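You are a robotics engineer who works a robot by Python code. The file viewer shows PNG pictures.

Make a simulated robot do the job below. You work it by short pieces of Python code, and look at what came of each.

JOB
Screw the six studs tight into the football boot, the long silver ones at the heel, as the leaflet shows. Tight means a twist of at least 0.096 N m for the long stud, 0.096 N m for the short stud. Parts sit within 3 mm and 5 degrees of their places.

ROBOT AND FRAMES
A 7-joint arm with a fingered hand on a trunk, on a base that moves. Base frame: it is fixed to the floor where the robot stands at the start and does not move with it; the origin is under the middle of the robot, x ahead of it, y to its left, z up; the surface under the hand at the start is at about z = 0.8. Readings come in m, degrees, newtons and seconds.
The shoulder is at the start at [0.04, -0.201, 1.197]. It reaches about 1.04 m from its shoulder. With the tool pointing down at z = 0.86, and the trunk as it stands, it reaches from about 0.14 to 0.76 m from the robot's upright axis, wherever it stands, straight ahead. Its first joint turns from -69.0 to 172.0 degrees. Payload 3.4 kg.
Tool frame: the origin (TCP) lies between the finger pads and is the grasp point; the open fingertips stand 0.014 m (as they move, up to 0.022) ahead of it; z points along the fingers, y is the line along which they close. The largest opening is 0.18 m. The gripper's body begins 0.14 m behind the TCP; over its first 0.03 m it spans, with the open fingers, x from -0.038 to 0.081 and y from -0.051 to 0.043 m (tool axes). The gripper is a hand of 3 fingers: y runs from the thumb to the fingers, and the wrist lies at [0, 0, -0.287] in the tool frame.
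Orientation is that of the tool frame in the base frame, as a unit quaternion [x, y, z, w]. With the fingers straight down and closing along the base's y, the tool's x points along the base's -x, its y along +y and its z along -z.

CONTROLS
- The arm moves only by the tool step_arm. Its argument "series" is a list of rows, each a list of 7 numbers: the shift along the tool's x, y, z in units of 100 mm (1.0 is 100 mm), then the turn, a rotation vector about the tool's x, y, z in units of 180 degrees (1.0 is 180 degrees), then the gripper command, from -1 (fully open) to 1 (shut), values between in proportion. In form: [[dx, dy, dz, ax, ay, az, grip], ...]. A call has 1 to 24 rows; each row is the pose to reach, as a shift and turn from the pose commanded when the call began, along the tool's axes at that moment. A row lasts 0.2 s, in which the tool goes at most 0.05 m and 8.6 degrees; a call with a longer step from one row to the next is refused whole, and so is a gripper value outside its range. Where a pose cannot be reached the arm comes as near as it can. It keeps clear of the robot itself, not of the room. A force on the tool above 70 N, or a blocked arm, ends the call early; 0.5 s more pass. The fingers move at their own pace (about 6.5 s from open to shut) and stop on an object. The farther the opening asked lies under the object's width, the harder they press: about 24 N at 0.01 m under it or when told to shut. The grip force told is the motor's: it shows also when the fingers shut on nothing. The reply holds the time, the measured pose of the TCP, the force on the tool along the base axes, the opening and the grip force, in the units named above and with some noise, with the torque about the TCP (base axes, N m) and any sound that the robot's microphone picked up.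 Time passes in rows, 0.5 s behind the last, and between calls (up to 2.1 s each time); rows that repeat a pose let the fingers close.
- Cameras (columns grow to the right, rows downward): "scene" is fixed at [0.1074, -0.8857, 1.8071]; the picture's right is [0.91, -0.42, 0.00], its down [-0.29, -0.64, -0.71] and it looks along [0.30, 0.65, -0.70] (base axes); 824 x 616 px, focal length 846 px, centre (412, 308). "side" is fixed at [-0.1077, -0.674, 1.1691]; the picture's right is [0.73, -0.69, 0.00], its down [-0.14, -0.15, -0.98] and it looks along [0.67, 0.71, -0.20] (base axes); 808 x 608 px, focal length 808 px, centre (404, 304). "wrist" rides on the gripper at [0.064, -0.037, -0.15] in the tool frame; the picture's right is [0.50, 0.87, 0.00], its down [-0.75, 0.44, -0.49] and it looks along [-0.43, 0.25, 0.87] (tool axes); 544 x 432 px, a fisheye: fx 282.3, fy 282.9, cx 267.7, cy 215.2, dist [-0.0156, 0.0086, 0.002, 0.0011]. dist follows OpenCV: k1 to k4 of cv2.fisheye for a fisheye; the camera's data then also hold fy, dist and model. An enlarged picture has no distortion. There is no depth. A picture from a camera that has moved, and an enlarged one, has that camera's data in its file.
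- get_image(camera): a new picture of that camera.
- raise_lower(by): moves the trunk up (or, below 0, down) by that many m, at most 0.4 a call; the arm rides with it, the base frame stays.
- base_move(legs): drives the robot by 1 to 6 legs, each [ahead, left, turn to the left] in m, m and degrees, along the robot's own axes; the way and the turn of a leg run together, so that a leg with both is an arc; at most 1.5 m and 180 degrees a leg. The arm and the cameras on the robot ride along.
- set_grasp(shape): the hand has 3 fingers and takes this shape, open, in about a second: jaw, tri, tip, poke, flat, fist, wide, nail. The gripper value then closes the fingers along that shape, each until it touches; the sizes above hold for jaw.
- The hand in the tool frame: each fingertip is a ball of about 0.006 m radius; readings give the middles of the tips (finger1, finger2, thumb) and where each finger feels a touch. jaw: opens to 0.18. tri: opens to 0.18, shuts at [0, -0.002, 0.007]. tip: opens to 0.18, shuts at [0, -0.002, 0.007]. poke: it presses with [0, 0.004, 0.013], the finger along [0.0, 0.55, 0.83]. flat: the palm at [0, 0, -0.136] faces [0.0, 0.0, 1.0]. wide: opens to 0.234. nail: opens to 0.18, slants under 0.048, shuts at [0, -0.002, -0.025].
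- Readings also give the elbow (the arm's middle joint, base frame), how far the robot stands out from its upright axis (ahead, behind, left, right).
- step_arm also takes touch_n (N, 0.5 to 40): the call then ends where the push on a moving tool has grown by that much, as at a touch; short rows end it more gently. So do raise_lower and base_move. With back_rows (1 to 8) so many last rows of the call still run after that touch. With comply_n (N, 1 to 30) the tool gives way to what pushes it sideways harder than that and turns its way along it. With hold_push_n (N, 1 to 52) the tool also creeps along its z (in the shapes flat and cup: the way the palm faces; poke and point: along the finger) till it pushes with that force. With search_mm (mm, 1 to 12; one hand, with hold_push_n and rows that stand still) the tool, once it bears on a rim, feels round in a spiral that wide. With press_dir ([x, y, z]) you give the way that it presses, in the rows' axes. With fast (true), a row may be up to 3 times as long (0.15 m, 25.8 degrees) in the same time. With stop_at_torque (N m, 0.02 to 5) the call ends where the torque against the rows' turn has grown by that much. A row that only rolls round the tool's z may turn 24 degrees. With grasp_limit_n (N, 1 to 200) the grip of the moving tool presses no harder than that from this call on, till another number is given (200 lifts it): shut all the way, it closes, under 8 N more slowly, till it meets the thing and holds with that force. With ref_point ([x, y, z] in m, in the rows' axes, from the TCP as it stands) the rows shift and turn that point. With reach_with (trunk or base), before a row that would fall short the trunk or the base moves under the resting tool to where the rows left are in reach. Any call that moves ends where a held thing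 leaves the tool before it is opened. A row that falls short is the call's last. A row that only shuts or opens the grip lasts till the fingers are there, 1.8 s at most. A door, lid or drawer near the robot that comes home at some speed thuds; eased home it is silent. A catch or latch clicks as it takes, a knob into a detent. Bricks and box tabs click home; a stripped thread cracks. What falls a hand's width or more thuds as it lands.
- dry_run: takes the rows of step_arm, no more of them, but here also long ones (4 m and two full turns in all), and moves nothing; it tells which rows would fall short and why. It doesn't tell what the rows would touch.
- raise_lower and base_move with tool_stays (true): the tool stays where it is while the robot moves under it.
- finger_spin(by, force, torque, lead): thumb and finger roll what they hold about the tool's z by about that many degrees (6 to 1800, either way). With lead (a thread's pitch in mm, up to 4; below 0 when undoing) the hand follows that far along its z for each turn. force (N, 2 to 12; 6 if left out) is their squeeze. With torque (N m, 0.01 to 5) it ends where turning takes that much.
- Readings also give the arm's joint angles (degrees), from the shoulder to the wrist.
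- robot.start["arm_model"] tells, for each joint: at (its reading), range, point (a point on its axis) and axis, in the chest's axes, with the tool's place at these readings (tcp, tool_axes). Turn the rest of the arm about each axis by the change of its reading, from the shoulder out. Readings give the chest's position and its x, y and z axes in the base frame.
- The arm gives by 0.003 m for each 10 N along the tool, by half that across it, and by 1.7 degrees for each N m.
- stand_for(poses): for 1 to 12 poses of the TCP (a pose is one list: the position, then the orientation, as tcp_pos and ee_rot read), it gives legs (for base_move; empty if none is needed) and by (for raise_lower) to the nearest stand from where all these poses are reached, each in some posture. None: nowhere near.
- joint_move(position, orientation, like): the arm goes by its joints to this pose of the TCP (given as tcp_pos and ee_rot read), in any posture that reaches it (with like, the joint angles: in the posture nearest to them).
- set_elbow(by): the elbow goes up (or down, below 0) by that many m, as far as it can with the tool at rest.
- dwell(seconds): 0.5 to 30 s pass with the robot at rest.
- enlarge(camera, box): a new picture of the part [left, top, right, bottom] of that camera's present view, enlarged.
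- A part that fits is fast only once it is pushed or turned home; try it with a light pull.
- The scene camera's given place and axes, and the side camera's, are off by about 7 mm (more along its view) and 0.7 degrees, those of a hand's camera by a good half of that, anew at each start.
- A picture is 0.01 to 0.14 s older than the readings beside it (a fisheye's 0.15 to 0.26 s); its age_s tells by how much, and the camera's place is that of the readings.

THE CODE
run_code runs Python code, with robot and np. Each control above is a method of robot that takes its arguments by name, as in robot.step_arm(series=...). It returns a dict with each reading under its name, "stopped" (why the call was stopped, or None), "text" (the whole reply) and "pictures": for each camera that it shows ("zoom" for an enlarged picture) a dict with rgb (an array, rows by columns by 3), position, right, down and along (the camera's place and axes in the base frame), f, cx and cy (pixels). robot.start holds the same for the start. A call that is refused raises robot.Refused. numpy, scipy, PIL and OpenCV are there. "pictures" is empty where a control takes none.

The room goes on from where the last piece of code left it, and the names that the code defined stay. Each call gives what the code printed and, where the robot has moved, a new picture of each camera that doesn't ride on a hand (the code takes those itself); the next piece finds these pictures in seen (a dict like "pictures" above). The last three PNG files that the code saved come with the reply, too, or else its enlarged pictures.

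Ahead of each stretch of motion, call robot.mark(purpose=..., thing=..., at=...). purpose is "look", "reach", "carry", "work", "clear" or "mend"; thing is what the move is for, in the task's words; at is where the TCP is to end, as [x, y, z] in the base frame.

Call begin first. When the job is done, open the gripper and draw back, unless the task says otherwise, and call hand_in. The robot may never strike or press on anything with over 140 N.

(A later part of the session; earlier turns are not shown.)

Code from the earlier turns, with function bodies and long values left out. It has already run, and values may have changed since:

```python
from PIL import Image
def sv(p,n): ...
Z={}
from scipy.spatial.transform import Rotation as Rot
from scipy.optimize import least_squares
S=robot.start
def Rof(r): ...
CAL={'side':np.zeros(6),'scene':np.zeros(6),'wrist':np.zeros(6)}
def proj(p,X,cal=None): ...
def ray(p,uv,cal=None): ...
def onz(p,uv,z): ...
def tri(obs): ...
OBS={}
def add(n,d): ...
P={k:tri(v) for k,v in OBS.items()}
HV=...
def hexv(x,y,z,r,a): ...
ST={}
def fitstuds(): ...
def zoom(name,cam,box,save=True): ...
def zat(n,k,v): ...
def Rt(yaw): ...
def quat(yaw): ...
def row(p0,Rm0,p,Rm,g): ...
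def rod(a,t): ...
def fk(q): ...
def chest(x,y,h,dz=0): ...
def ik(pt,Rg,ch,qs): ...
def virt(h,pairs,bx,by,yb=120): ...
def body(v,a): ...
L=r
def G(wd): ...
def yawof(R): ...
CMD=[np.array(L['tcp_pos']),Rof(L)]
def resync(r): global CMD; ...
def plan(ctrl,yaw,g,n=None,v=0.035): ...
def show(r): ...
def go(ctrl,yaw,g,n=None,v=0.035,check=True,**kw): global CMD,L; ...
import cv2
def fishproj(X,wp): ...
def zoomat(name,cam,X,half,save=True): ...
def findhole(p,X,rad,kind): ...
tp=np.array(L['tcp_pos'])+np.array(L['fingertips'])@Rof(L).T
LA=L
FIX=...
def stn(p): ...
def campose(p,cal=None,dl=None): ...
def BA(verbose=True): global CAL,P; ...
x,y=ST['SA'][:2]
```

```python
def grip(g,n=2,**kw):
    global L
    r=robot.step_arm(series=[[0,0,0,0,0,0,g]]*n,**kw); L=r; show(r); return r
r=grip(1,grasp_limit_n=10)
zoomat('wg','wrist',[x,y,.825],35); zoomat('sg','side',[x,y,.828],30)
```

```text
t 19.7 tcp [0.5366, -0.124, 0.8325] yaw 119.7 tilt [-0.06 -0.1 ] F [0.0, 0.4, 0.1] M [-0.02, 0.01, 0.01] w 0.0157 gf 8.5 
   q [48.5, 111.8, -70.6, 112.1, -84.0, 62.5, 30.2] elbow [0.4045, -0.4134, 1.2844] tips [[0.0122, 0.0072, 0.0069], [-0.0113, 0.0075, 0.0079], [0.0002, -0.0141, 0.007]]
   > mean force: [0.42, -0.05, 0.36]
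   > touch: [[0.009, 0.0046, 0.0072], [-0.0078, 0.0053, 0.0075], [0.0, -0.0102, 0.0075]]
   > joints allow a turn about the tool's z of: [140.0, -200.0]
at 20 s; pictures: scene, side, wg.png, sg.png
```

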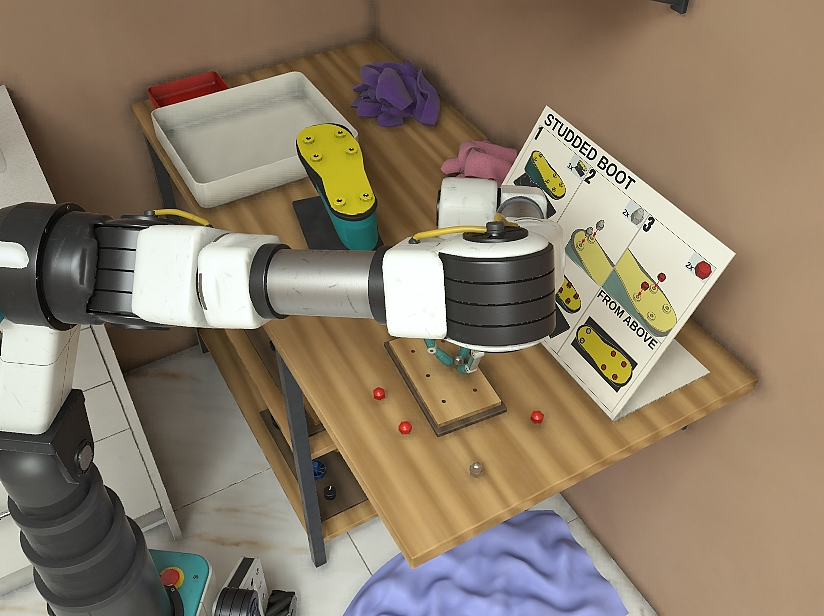

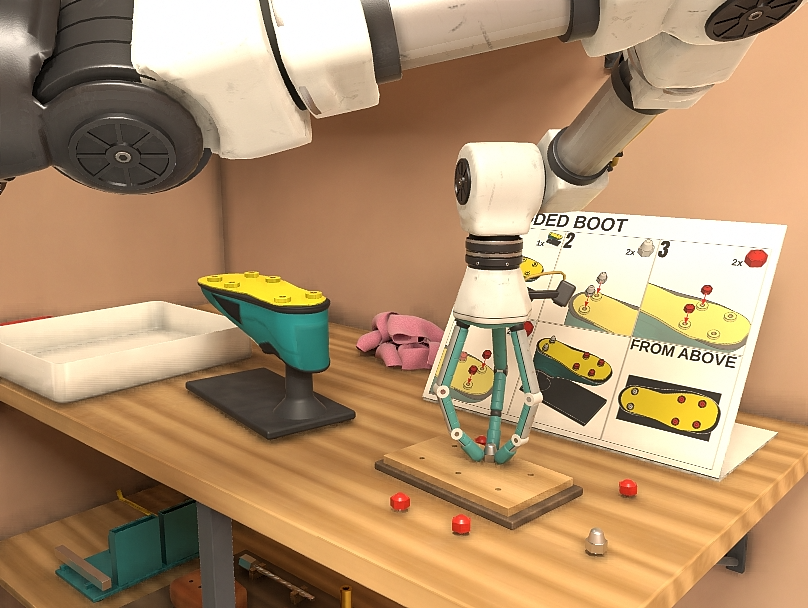

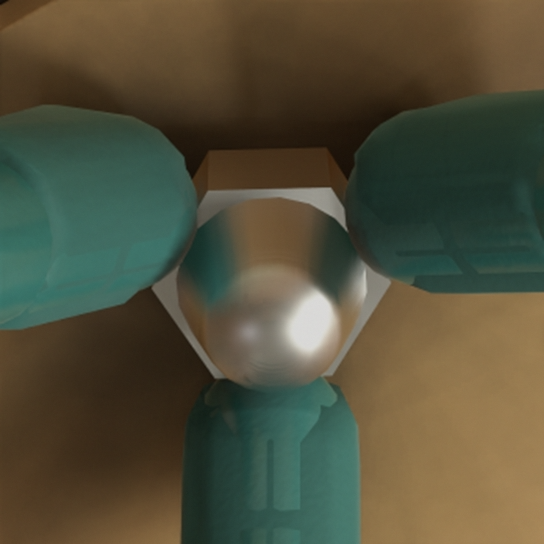

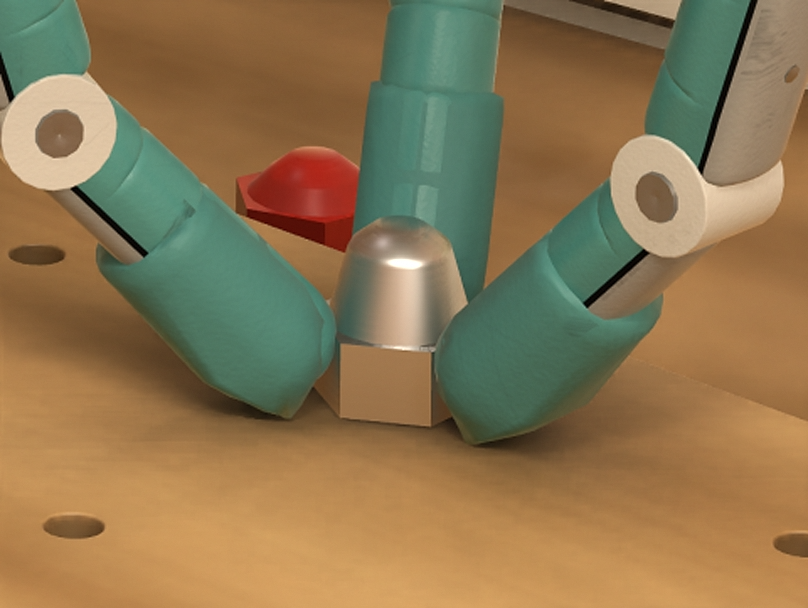

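```python
hx,hy=P['H1'][:2]
robot.mark(purpose='carry',thing='long silver stud to the heel socket',at=[float(hx),float(hy),0.992])
resync(L); x,y=CMD[0][:2]
ctrl=[[x,y,.93],[.485,.04,1.045],[hx,hy,1.035],[hx,hy,1.003]]
print(plan(ctrl,120,1)[2])
r=go(ctrl,120,1)
zoomat('wh','wrist',P['H1']+[0,0,.008],40); zoomat('sh','side',P['H1']+[0,0,.012],32); zoomat('ch','scene',P['H1']+[0,0,.012],32)
```

```text
[[ 0.5366 -0.124   0.8362]
 [ 0.5365 -0.1236  0.8466]
 [ 0.5359 -0.1219  0.8629]
 [ 0.5346 -0.1176  0.8839]
 [ 0.5319 -0.1092  0.9081]
 [ 0.5277 -0.0956  0.9335]
 [ 0.5216 -0.0764  0.9579]
 [ 0.5141 -0.0524  0.9798]
 [ 0.5056 -0.0252  0.9988]
 [ 0.4968  0.0032  1.0156]
 [ 0.4881  0.0325  1.0292]
 [ 0.4798  0.0617  1.038 ]
 [ 0.4722  0.0897  1.0403]
 [ 0.4659  0.1143  1.0366]
 [ 0.461   0.1335  1.0285]
 [ 0.4582  0.1442  1.0167]
 [ 0.4575  0.1471  1.0067]
 [ 0.4574  0.1473  1.003 ]]
t 23.9 tcp [0.4581, 0.1482, 1.0054] yaw 119.9 tilt [0.06 0.1 ] F [0.4, 0.6, -0.3] M [0.02, 0.01, -0.02] w 0.0163 gf 10.0 
   q [85.1, 67.1, -64.3, 103.9, -89.5, 107.9, 64.5] elbow [0.5118, -0.186, 1.185] tips [[0.0122, 0.0072, 0.0069], [-0.0107, 0.0067, 0.007], [0.0002, -0.0141, 0.007]]
   > touch: [[0.0088, 0.0038, 0.0069], [-0.0083, 0.004, 0.0069], [-0.0001, -0.0101, 0.0071]]
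   > joints allow a turn about the tool's z of: [100.0, -230.0]
at 24 s; pictures: scene, side, wh.png, sh.png, ch.png
```

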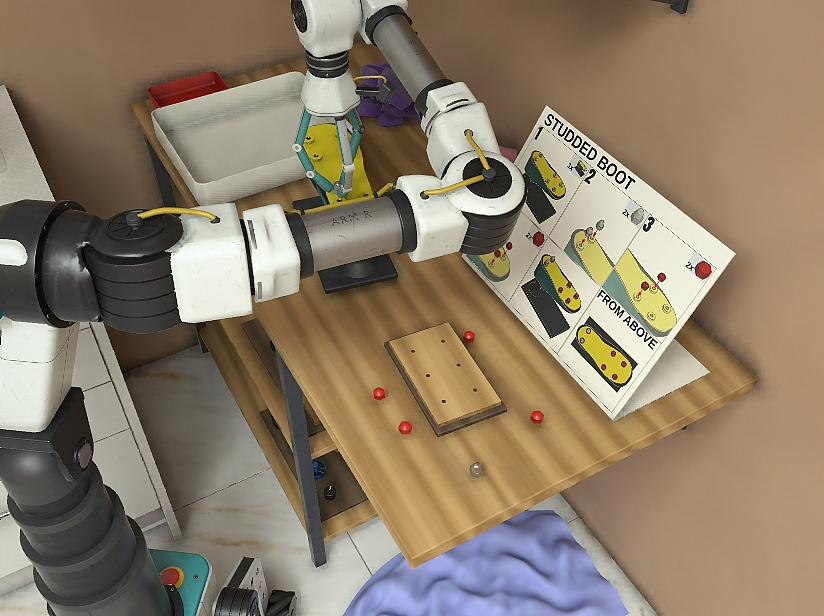

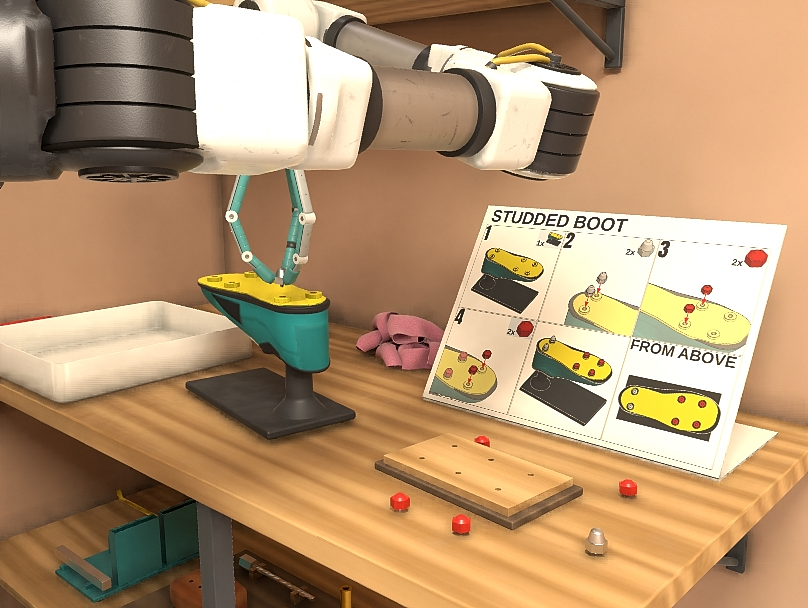

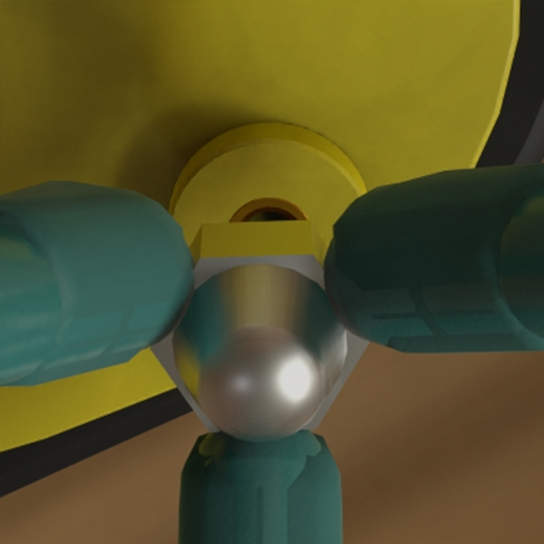

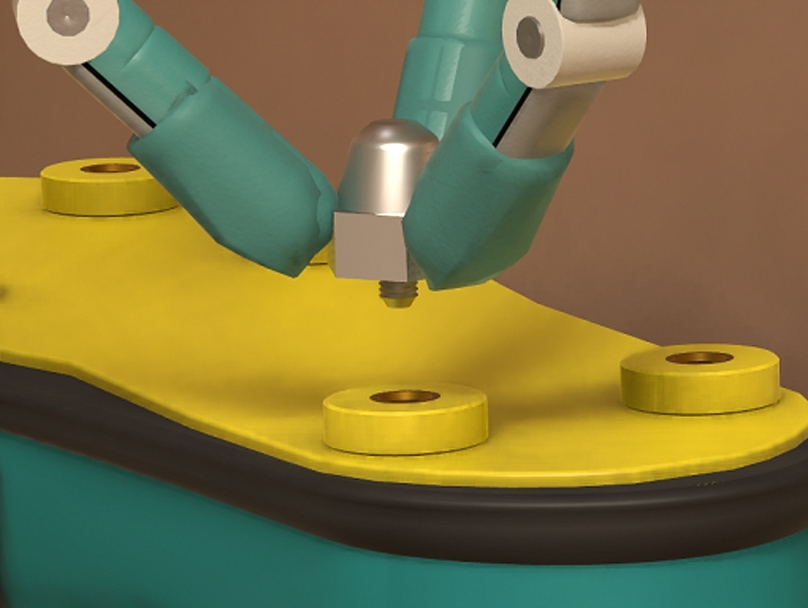

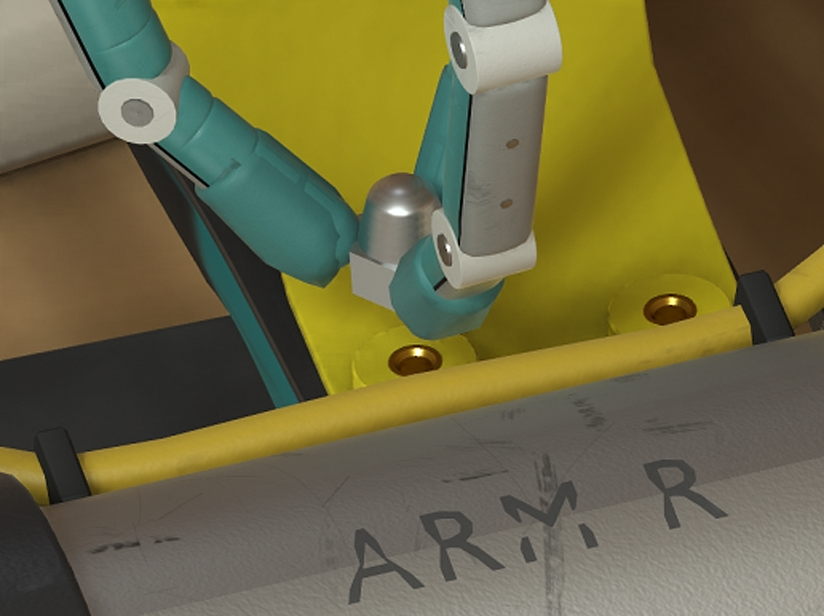

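```python
def overlay(n,pts,scale=2,fn=None):
    im=cv2.resize(Z[n]['rgb'],None,fx=scale,fy=scale,interpolation=cv2.INTER_CUBIC).copy()
    for uv in proj(Z[n],np.array(pts)): cv2.circle(im,(int(round(uv[0]*scale*8-4)),int(round(uv[1]*scale*8-4))),12,(0,255,255),-1,cv2.LINE_AA,3)
    Image.fromarray(im).save(fn or n+'_o.png')
def ring(c,r,n=24): t=np.arange(n)*2*np.pi/n; return np.array(c)+np.stack([r*np.cos(t),r*np.sin(t),0*t],1)
HR,HH=.00985,.0083
def fitheld(ob,tipobs,c0,a0):
    def model(x):
        Rm=Rot.from_rotvec([x[4],x[5],0]).as_matrix(); o=x[:3]
        return {'t':hexv(0,0,HH,HR,x[3])@Rm.T+o,'b':hexv(0,0,0,HR,x[3])@Rm.T+o,'tip':Rm@np.array([0,0,-x[6]])+o}
    def f(x):
        m=model(x); r=[x[4]/.02,x[5]/.02,(x[6]-.005)/.001]
        for n,tb,pts in ob:
            uv=proj(Z[n],m[tb])
            for p in pts:
                d=uv-np.array(p); r+=list(d[np.argmin((d**2).sum(1))])
        for n,p in tipobs: r+=list(proj(Z[n],m['tip'])-p)
        return np.array(r)
    s=least_squares(f,[*c0,np.radians(a0),0,0,.005],x_scale=[1e-3]*3+[.1]*3+[1e-3]); x=s.x
    print('hex bottom',x[:3],'tilt',np.degrees(x[4:6]),'shaft',x[6],'tip',model(x)['tip'],'rms',np.sqrt((s.fun**2).mean())); return model(x)['tip']
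tip=fitheld([('wh','b',[(202,223),(316,221)]),('wh','t',[(199,256),(317,254)]),('sh','t',[(334,212),(404,216)]),('sh','b',[(336,277),(406,281)]),('ch','t',[(350,251),(389,267)]),('ch','b',[(353,293)])],[('sh',(398.5,305))],np.array(L['tcp_pos'])-[0,0,.014],0)
print('tip - socket',(tip-P['H1'])*1e3,'tip-tcp',(tip-L['tcp_pos'])*1e3, proj(Z['sh'],P['H1']),proj(Z['ch'],P['H1']))
overlay('wh',np.r_[ring(P['H1'],.0045),ring(P['H1'],.0103,36)])
for k in ['H2','M1','M2','T1','T2']:
    p=zoomat('wH1_'+k,'wrist',P[k],30,save=False)
    try:
        uv,c,rad,rms=findhole(p,P[k],.0045,'boot'); print(k,(c-P[k])*1e3,rad,rms)
    except Exception as e: print(k,e)
w=robot.get_image(camera='wrist')['pictures']['wrist']; Image.fromarray(w['rgb']).resize((1088,864)).save('w.png')
```

```text
hex bottom [0.4582 0.1483 0.9898] tilt [-0.4275  1.6811] shaft 0.004541609046015256 tip [0.4581 0.1483 0.9853] rms 3.020867430494314
tip - socket [ 0.661   1.0117 11.8904] tip-tcp [ -0.0084   0.0743 -20.1447] [405.127  397.1069] [415.718  361.6467]
H2 [ 1.0492 -0.1781  0.    ] 0.00450449933261455 0.036163950252278754
M1 max() iterable argument is empty
M2 [ 1.0812 -0.7474  0.    ] 0.004468959811428326 0.052021619214330614
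T1 [80.4295 39.7834  0.    ] 0.08067185883708447 1.6556084563907223
T2 [ 0.9777 -1.454   0.    ] 0.004458857417486112 0.045003655103561906
at 24 s; pictures: wh_o.png, w.png
```

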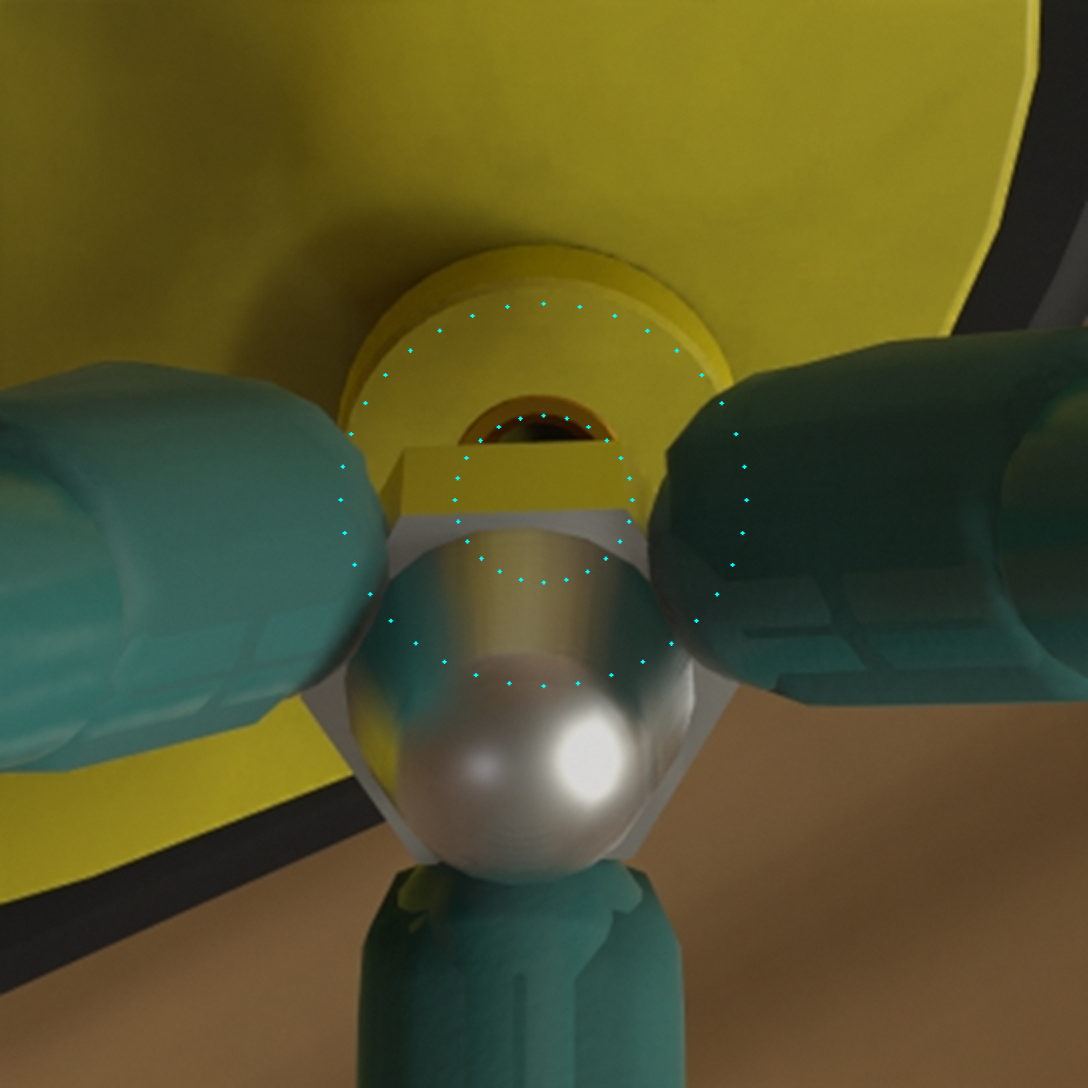

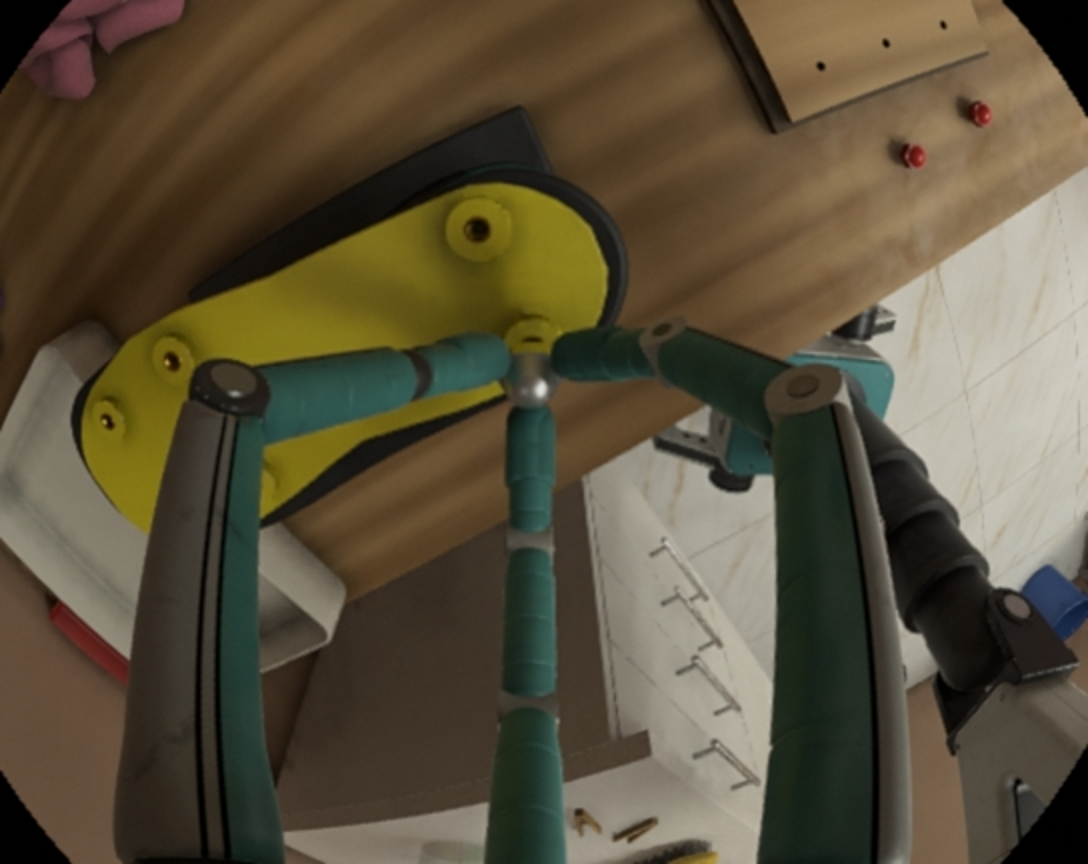

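```python
for k in ['H2','M2','T2']:
    uv,c,rad,rms=findhole(Z['wH1_'+k],P[k],.0045,'boot'); add('wH1_'+k,{k:uv})
for k in ['B1','B3']:
    p=zoomat('wH1_'+k,'wrist',P[k],25,save=False); uv,c,rad,rms=findhole(p,P[k],.0035,'board'); print(k,(c-P[k])*1e3,rad,rms)
    if rms<.2: add('wH1_'+k,{k:uv})
add('wh',{'H1':proj(Z['wh'],P['H1'])+[-3,-10]})
BA()
tip=fitheld([('wh','b',[(202,223),(316,221)]),('wh','t',[(199,256),(317,254)]),('sh','t',[(334,212),(404,216)]),('sh','b',[(336,277),(406,281)]),('ch','t',[(350,251),(389,267)]),('ch','b',[(353,293)])],[('sh',(398.5,305))],np.array(L['tcp_pos'])-[0,0,.014],0)
print('tip - socket',(tip-P['H1'])*1e3,'tip-tcp',(tip-L['tcp_pos'])*1e3)
overlay('wh',np.r_[ring(P['H1'],.0045),ring(P['H1'],.0103,36)],1)
```

```text
B1 [ 1.8429 -2.0963  0.    ] 0.003268929437186211 0.04177282095525454
B3 [ 1.851  -3.1836  0.    ] 0.0032680442064317826 0.04331832599219375
cost 38.68345215676501 221 93
side [-5.4617  0.5199 12.7722 -4.0752  1.6425  3.9345] [1.4 1.4 1.1 1.5 1.6 1.2]
scene [-0.5401 -2.1185 13.9889 -6.1647  1.8739  8.3048] [2.  1.8 1.5 1.4 1.6 1.2]
wrist [ 0.5062  3.332   6.9057  1.5675  1.0413 -1.1809] [0.2 0.2 0.5 1.1 1.2 1.3]
[0.2791 0.0883 1.3615] [ 0.211   0.1503  0.3819 -0.0344  1.0142 -0.3336] [0.5 0.6 0.5 1.2 1.1 1.2]
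[ 0.3298 -0.2021  1.3598] [ 1.1789 -0.7325 -0.7753  2.4887  1.7623  0.0635] [0.5 0.5 0.4 1.1 1.  0.8]
[ 0.3373 -0.0473  1.3617] [ 1.1636 -0.9041  0.1175  1.6594  1.7131  1.3388] [0.5 0.5 0.4 1.1 1.1 0.8]
[0.5228 0.1092 1.1548] [ 0.0719  0.1751  0.0415 -1.7103 -1.0138 -0.0809] [0.3 0.2 0.3 0.9 0.8 0.7]
[ 0.6022 -0.1623  1.0234] [-0.164  -0.4305  0.1504  1.0999 -0.3618 -0.1211] [0.3 0.2 0.3 0.9 0.9 0.9]
H1 [0.458  0.1474 0.9731] [0.0003 0.0003 0.0004]
H2 [0.5016 0.1422 0.973 ] [0.0003 0.0003 0.0004]
M1 [0.4676 0.2791 0.973 ] [0.0005 0.0005 0.0005]
M2 [0.5291 0.2717 0.9729] [0.0005 0.0005 0.0005]
T1 [0.4743 0.3348 0.973 ] [0.0005 0.0006 0.0005]
T2 [0.5307 0.3278 0.9728] [0.0005 0.0006 0.0005]
B1 [ 0.486  -0.0677  0.8185] [0.0003 0.0003 0.0003]
B2 [ 0.4853 -0.1225  0.8186] [0.0003 0.0003 0.0003]
B3 [ 0.4847 -0.1774  0.8185] [0.0003 0.0003 0.0003]
B4 [ 0.5379 -0.0684  0.8185] [0.0003 0.0003 0.0003]
B6 [ 0.5365 -0.1782  0.8185] [0.0003 0.0003 0.0003]
C1 [ 0.4613 -0.032   0.8182] [0.0007 0.0009 0.0009]
C2 [ 0.5649 -0.0322  0.8161] [0.0013 0.0018 0.0027]
C3 [ 0.5614 -0.2133  0.8181] [0.0008 0.0007 0.0009]
C4 [ 0.4582 -0.2118  0.8184] [0.0007 0.0007 0.0008]
hex bottom [0.4582 0.1482 0.9901] tilt [-0.2445 -0.0143] shaft 0.005022320563726679 tip [0.4582 0.1482 0.9851] rms 2.073633957435848
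tip - socket [ 0.2206  0.7079 12.0016] tip-tcp [  0.1245  -0.0442 -20.3478]
at 24 s; pictures: wh_o.png
```

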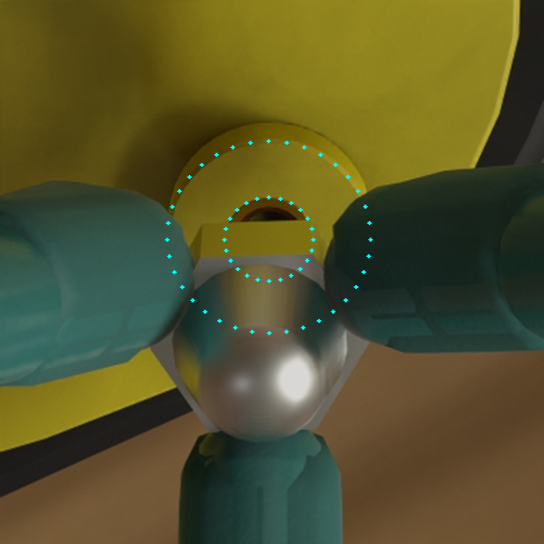

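```python
def lower(dxy,gap,extra,g=1,touch=2.0,step=.0005):
    global L
    resync(L); p0,Rm0=CMD; rows=[]
    fast=gap-.0005; n=max(2,int(np.ceil(fast/.003)))
    for i in range(1,n+1):
        u=i/n; e=1-(1-u)**1.5; rows.append(row(p0,Rm0,p0+np.r_[np.array(dxy)*min(1,2*u),-fast*e],Rm0,g))
    for d in np.arange(fast+step,gap+extra+1e-6,step): rows.append(row(p0,Rm0,p0+np.r_[dxy,-d],Rm0,g))
    r=robot.step_arm(series=rows,touch_n=touch); L=r; resync(r); show(r); return r
r=lower(-(tip-P['H1'])[:2],.012,.004)
zoomat('wh','wrist',P['H1']+[0,0,.008],40); zoomat('sh','side',P['H1']+[0,0,.012],32)
```

```text
t 26.2 tcp [0.458, 0.1469, 0.9909] yaw 119.9 tilt [0.06 0.1 ] F [-0.6, 1.7, -0.3] M [-0.01, 0.02, 0.03] w 0.0162 gf 10.1 
   q [83.7, 67.7, -64.7, 104.6, -90.1, 106.3, 64.3] elbow [0.5094, -0.1922, 1.1828] tips [[0.0122, 0.0072, 0.0069], [-0.0107, 0.0067, 0.007], [0.0002, -0.0141, 0.007]]
   > touch: [[0.0093, 0.0035, 0.0069], [-0.0082, 0.0031, 0.0068], [-0.0005, -0.0101, 0.0066]]
   > joints allow a turn about the tool's z of: [110.0, -230.0]
   > stopped in row 9: the force on the tool changed by as much as was asked; the commanded pose now lies on the row's line, as far along as the tool got
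at 26 s; pictures: scene, side, wh.png, sh.png
```

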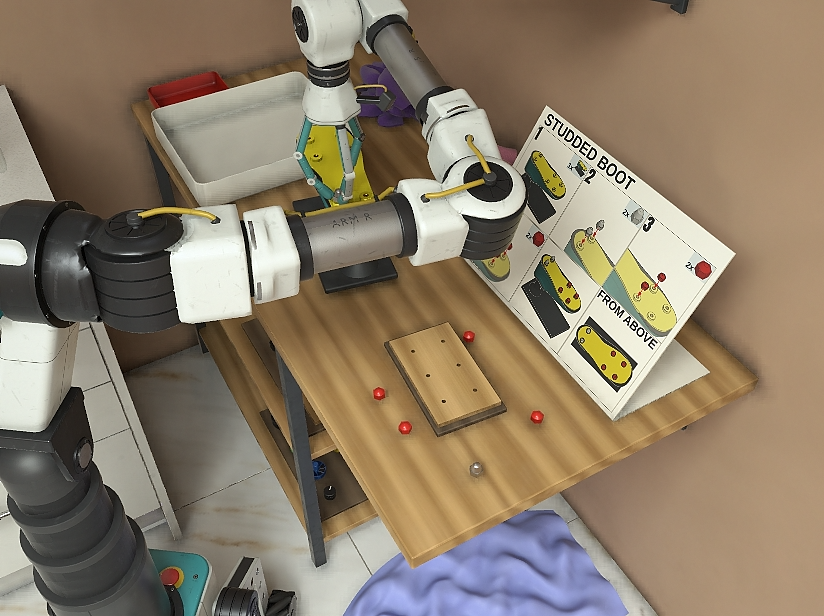

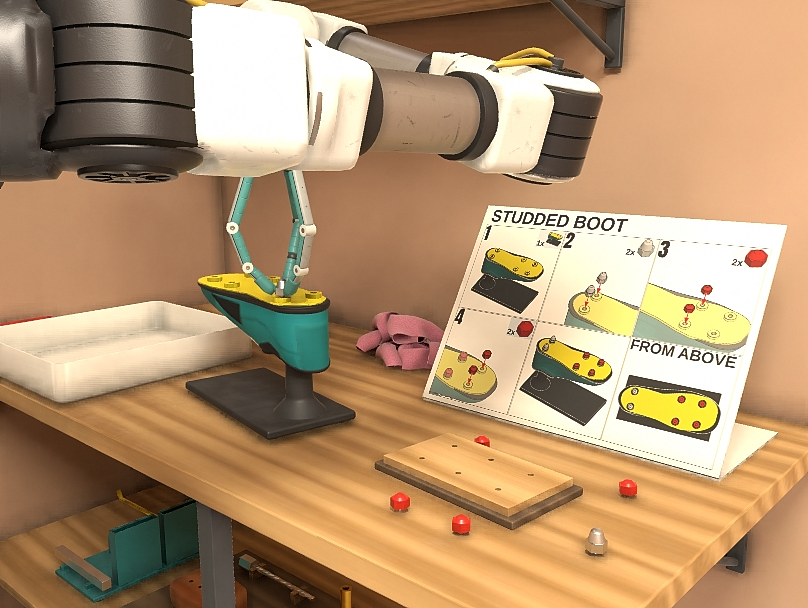

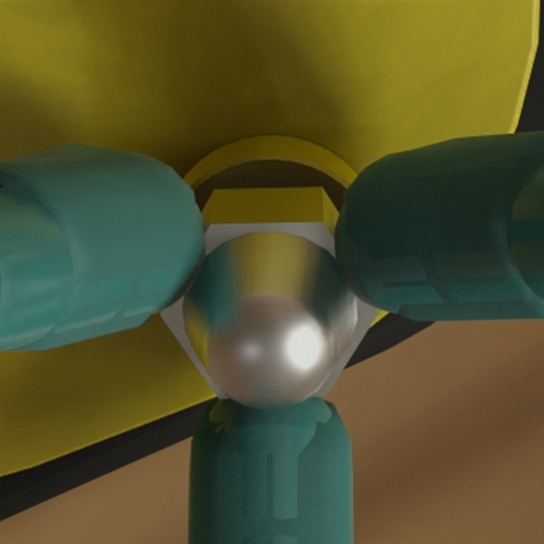

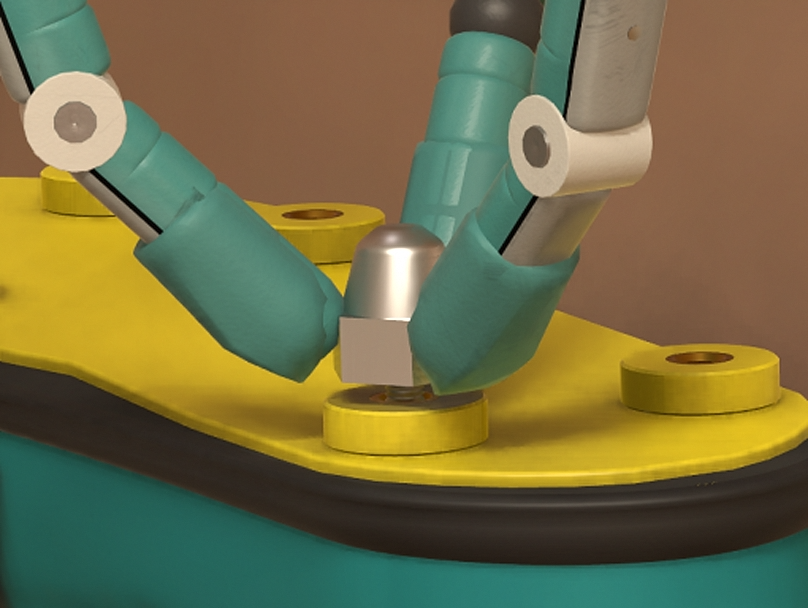

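```python
robot.mark(purpose='work',thing='screw the long silver stud into the heel',at=[float(P['H1'][0]),float(P['H1'][1]),0.988])
r=robot.step_arm(series=[[0,0,0,0,0,0,1]]*3,hold_push_n=2.5); L=r; resync(r); show(r)
zoomat('sh0','side',P['H1']+[0,0,.012],32)
if r['tcp_pos'][2]>0.9885:
    r=robot.finger_spin(by=180,force=6,torque=0.14,lead=1.0); L=r; resync(r); show(r)
zoomat('wh','wrist',P['H1']+[0,0,.008],40); zoomat('sh','side',P['H1']+[0,0,.012],32)
```

```text
t 26.9 tcp [0.4579, 0.1469, 0.9905] yaw 119.9 tilt [0.06 0.1 ] F [0.8, 0.9, 2.3] M [0.04, 0.01, -0.01] w 0.0163 gf 10.2 
   q [83.6, 67.7, -64.7, 104.6, -90.2, 106.2, 64.4] elbow [0.5094, -0.1922, 1.1828] tips [[0.0115, 0.0059, 0.0066], [-0.0107, 0.0067, 0.007], [0.0002, -0.0141, 0.007]]
   > mean force: [0.34, 0.6, 0.92]
   > touch: [[0.0085, 0.0048, 0.0068], [-0.0085, 0.0039, 0.0069], [0.0004, -0.0101, 0.0074]]
   > joints allow a turn about the tool's z of: [100.0, -230.0]
t 41.5 tcp [0.4573, 0.1475, 0.9904] yaw 120.0 tilt [0.11 0.2 ] F [1.0, -0.1, 0.2] M [0.0, 0.0, 0.03] w 0.0251 gf 0.1 
   q [74.9, 65.6, -53.4, 104.8, -93.4, 110.5, 64.2] elbow [0.5091, -0.1831, 1.156] tips [[0.018, 0.0089, 0.0079], [-0.0153, 0.0093, 0.0072], [-0.0005, -0.0189, 0.007]]
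   > mean force: [0.24, -0.43, 0.04]
   > fingers rolled: 180.0
   > strokes: 3
at 42 s; pictures: scene, side, sh0.png, wh.png, sh.png
```

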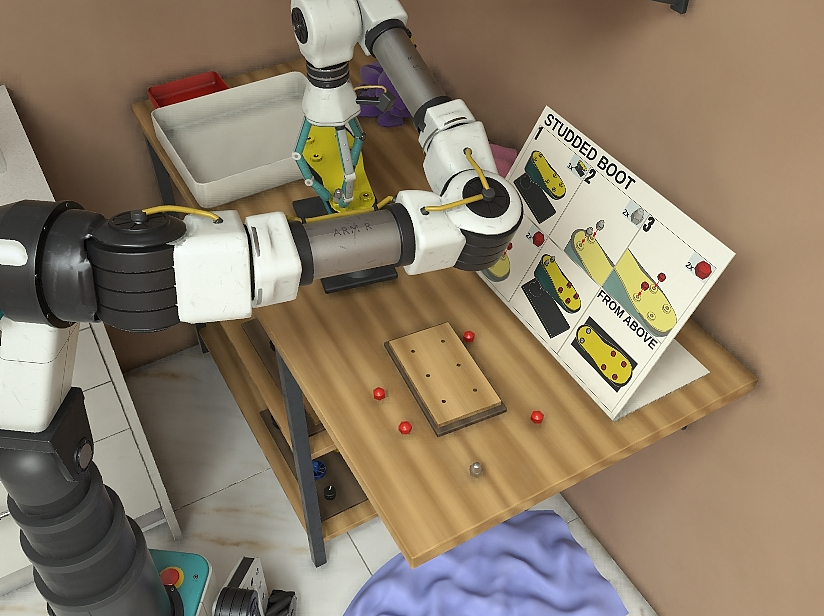

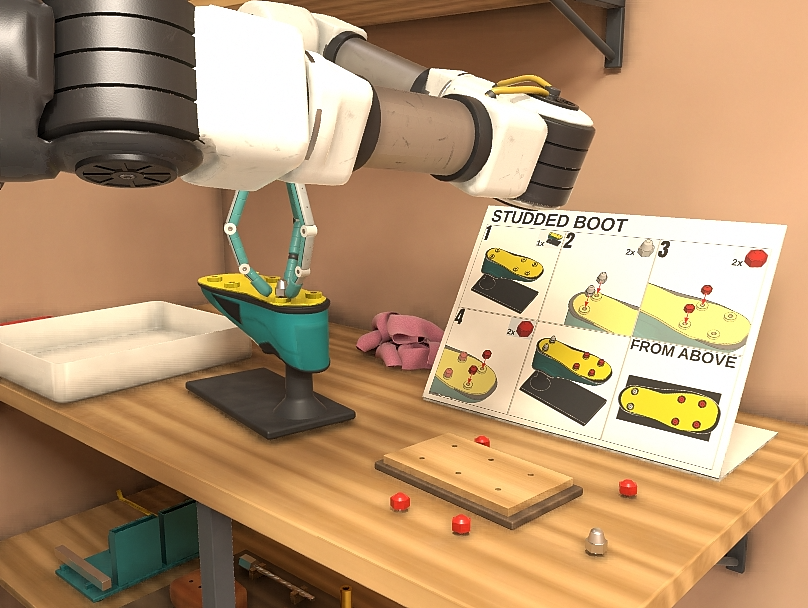

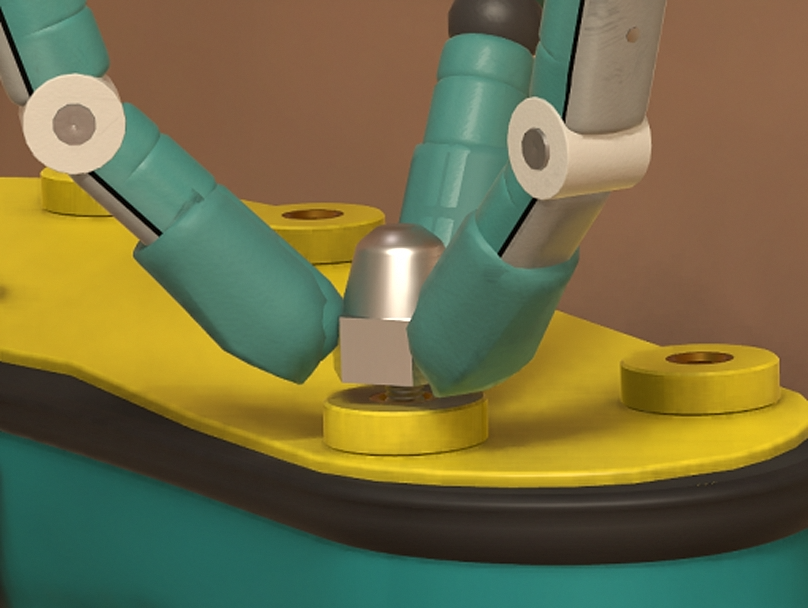

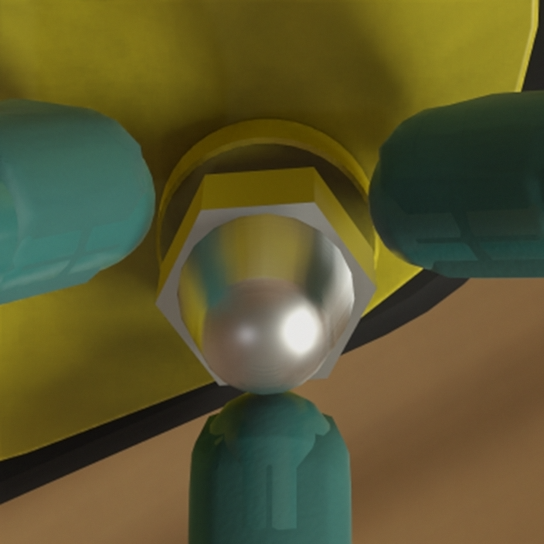

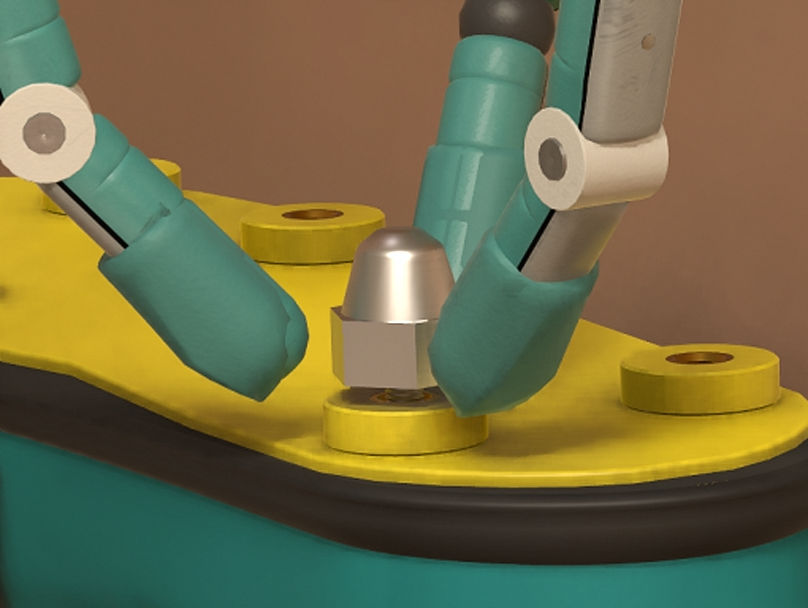

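```python
r=robot.finger_spin(by=1440,force=8,torque=0.14,lead=1.0); L=r; resync(r); show(r)
zoomat('wh','wrist',P['H1']+[0,0,.008],40); zoomat('sh','side',P['H1']+[0,0,.012],32)
```

```text
t 101.4 tcp [0.4577, 0.1463, 0.9846] yaw 30.4 tilt [ 0.42 -0.24] F [0.1, -0.2, -0.6] M [0.0, 0.01, -0.01] w 0.0226 gf 0.1 
   q [65.6, 62.2, -41.2, 105.0, -98.0, 115.8, 153.2] elbow [0.5057, -0.1733, 1.1251] tips [[0.0164, 0.0087, 0.0079], [-0.0154, 0.0089, 0.0078], [-0.001, -0.0172, 0.0071]]
   > mean force: [0.34, 0.56, -0.4]
   > fingers rolled: 1170.0
   > strokes: 8
at 101 s; pictures: scene, side, wh.png, sh.png
```

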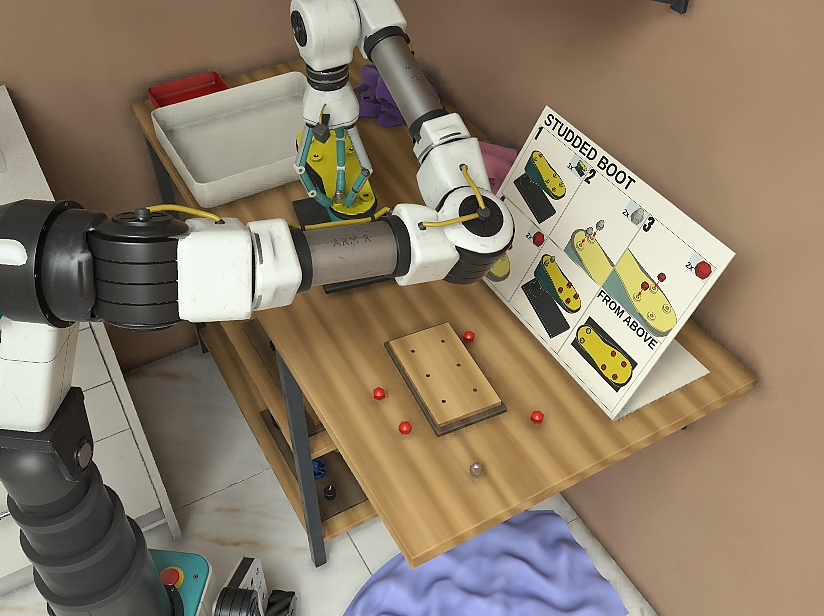

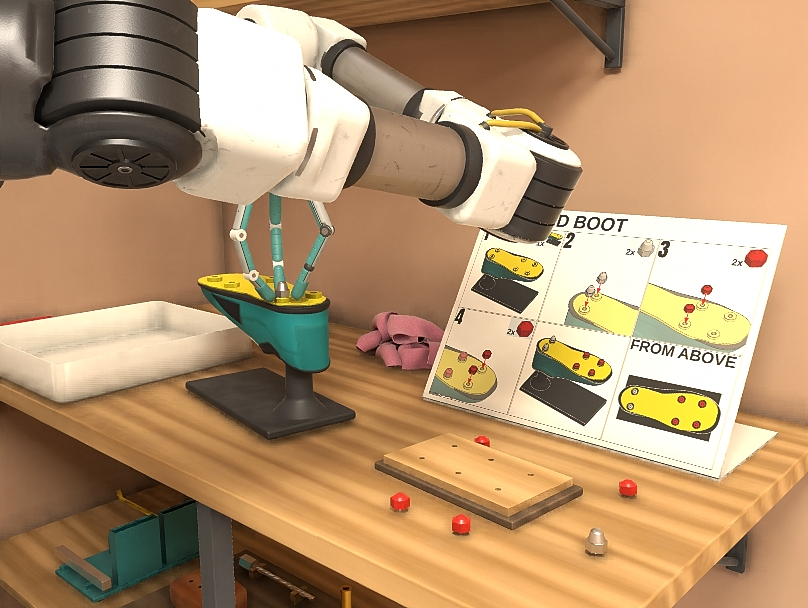

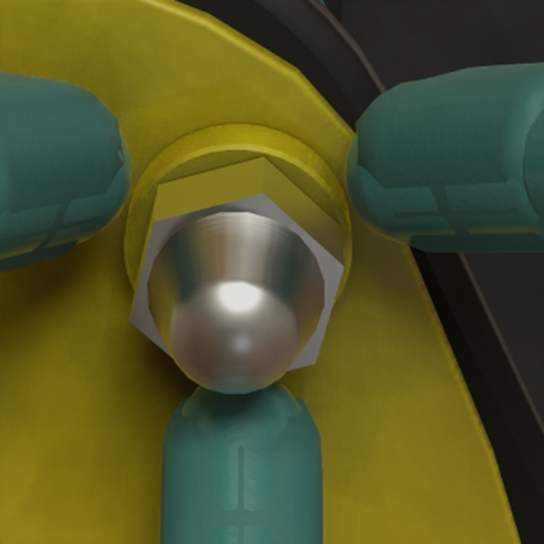

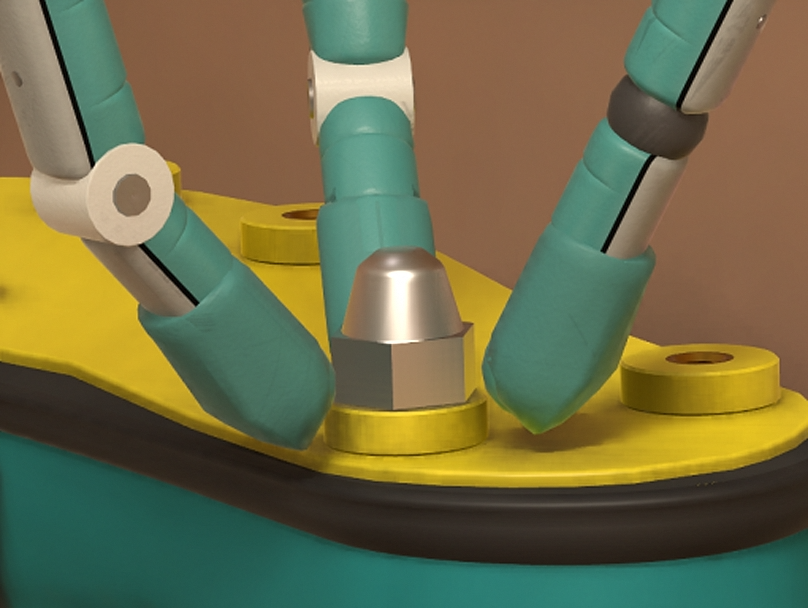

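```python
print(r['text']); print(r['stopped'])
```

```text
clock: 101.4
tcp_pos: [0.4577, 0.1463, 0.9846]
ee_rot: [-0.262, 0.965, -0.003, 0.003]
ft_force: [0.1, -0.2, -0.6]
mean force: [0.34, 0.56, -0.4]
moment: [0.0, 0.01, -0.01]
grip_width: 0.0226
grasp_force: 0.1
shape: tip
fingertips: [[0.0164, 0.0087, 0.0079], [-0.0154, 0.0089, 0.0078], [-0.001, -0.0172, 0.0071]]
joint angles: [65.6, 62.2, -41.2, 105.0, -98.0, 115.8, 153.2]
elbow: [0.5057, -0.1733, 1.1251]
trunk travel left (down, up): [-0.306, 0.237]
robot x, y, heading: [-0.0659, -0.0823, 58.2]
stands out: [0.567, 0.283, 0.271, 0.621]
chest position: [-0.0493, -0.0692, 1.1989]
chest axes: [[0.5242, 0.8488, -0.0694], [-0.8506, 0.5258, 0.0054], [0.0411, 0.0563, 0.9976]]
stops so far: 1
fingers rolled: 1170.0
strokes: 8
None
at 101 s; pictures: none, as the robot has not moved
```

```python
def fithex(ob,c0,fixxy=False,quiet=False):
    def f(x):
        r=[(x[0]-c0[0])/(1e-4 if fixxy else 1e-2),(x[1]-c0[1])/(1e-4 if fixxy else 1e-2),(x[2]-c0[2])/1e-2]
        for n,tb,pts in ob:
            uv=proj(Z[n],hexv(x[0],x[1],x[2]+(HH if tb=='t' else 0),HR,x[3]))
            for p in pts:
                d=uv-np.array(p); r+=list(d[np.argmin((d**2).sum(1))])
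        return np.array(r)
    s=min([least_squares(f,[*c0,a],x_scale=[1e-3]*3+[.1]) for a in np.arange(0,1.05,.2)],key=lambda s:s.cost)
    nrm=(np.degrees(s.x[3])+30)%60
    if not quiet: print('hex bottom',s.x[:3],'d',(s.x[:3]-c0)*1e3,'flat normal',round(nrm,1),'rms',np.sqrt((s.fun**2).mean()).round(2))
    return s.x[:3],nrm
fithex([('wh','t',[(156,222),(264,194),(343,270),(316,365),(131,322)]),('wh','b',[(160,184),(264,157),(341,230)])],P['H1'])
c,nrm=fithex([('sh','t',[(391,346),(464,337),(474,324)]),('sh','b',[(393,410),(465,401)])],P['H1'],True)
```

```text
hex bottom [0.4612 0.1474 0.9727] d [ 3.1853 -0.0136 -0.3905] flat normal 16.0 rms 1.02
hex bottom [0.458  0.1474 0.9734] d [ 0.0008 -0.0013  0.3916] flat normal 16.4 rms 0.48
at 101 s; pictures: none, as the robot has not moved
```

```python
Rw0=Z['w_boot']['Rn']; Rtc=Rof(S).T@Rw0; print(Rtc.T, Rof(S).T@(Z['w_boot']['position']-np.array(S['tcp_pos'])))
Rtc=np.array([[.5,.866,0],[-.7542,.4355,-.4915],[-.4257,.2457,.8709]]).T
U,_,Vt=np.linalg.svd(Rtc); Rtc=U@Vt
def tool_from_cam(p):
    campose(p); R=p['Rn']@Rtc.T; return p['position']-R@np.array([.064,-.037,-.15]),R
for n,ref in [('w_boot',S['tcp_pos']),('w_boot2',[0.377, 0.0148, 1.2096]),('w_boot3',[0.2805, 0.1638, 1.2092]),('wA',LA['tcp_pos']),('wg',[0.5366, -0.124, 0.8325]),('wH1_H2',[0.4581, 0.1482, 1.0054]),('wh',L['tcp_pos'])]:
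    p,R=tool_from_cam(Z[n]); print(n,(p-ref)*1e3,yawof(R),np.degrees(R[:2,2]))
zoom('wh2','wrist',[220,150,310,240]); p,R=tool_from_cam(Z['wh2']); print((p-L['tcp_pos'])*1e3,yawof(R),np.degrees(R[:2,2]))
zoomat('ch','scene',P['H1']+[0,0,.012],32)
```

```text
[[ 0.4999  0.8661  0.0019]
 [-0.7542  0.4364 -0.4906]
 [-0.4257  0.2439  0.8714]] [ 0.0624 -0.0377 -0.1491]
w_boot [ 1.6096 -1.0172 -1.0259] -0.00425464708191579 [0.0026 0.1099]
w_boot2 [ 1.0177 -0.4697  2.0707] 26.21133908752431 [-0.1371  0.0639]
w_boot3 [-0.0158 -1.5597  2.3136] 58.324267128436496 [-0.2806  0.0172]
wA [ 1.0897 -1.8904  1.2495] 119.78249294309946 [-0.0795 -0.0607]
wg [ 1.313  -0.3566  1.9121] 119.77279899077472 [0.0034 0.0245]
wH1_H2 [ 0.7883 -1.6331 -0.5467] 119.84698571492522 [0.0124 0.1033]
wh [ 1.0578 -0.8544  0.5512] 30.38914184153362 [ 0.4847 -0.0561]
[ 1.0578 -0.8544  0.5512] 30.38914184153362 [ 0.4847 -0.0561]
at 101 s; pictures: wh2.png, ch.png
```

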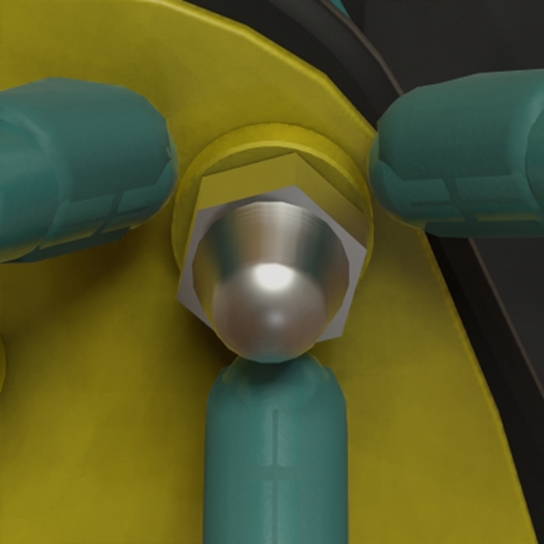

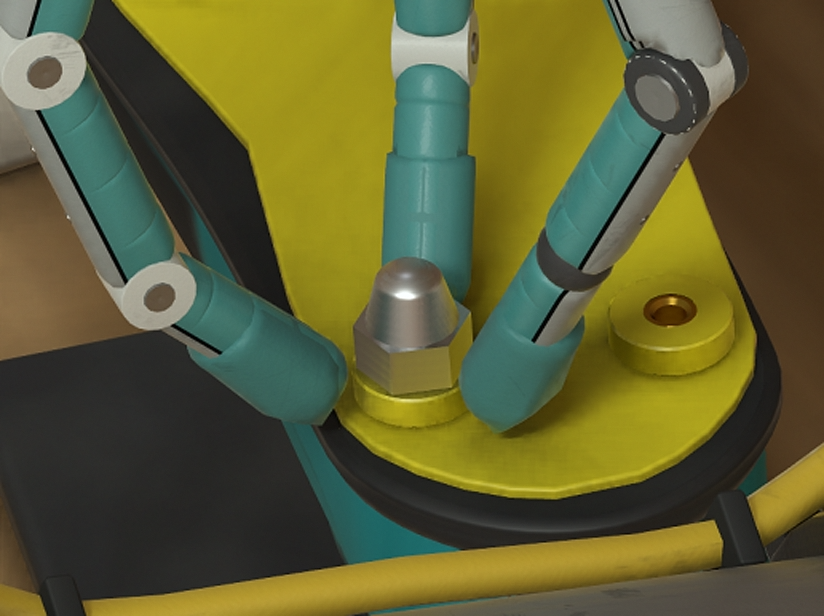

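```python
r=robot.finger_spin(by=360,force=8,torque=0.14,lead=0.8); L=r; resync(r); show(r); print(r['stopped'])
zoom('wh','wrist',[220,150,310,240]); zoomat('sh','side',P['H1']+[0,0,.012],32)
```

```text
t 130.5 tcp [0.4588, 0.1476, 0.9834] yaw 58.8 tilt [ 0.01 -0.26] F [0.1, -0.1, 0.2] M [0.01, -0.02, -0.01] w 0.0246 gf 0.1 
   q [65.2, 61.9, -40.9, 104.5, -98.1, 115.8, 124.5] elbow [0.5043, -0.1704, 1.1262] tips [[0.0168, 0.0082, 0.0068], [-0.0164, 0.0098, 0.0073], [-0.001, -0.0172, 0.0071]]
   > mean force: [0.02, -0.16, 0.33]
   > fingers rolled: 163.0
   > strokes: 4
   > stopped: the twist at the wrist rose to the torque asked for
the twist at the wrist rose to the torque asked for
at 131 s; pictures: scene, side, wh.png, sh.png
```

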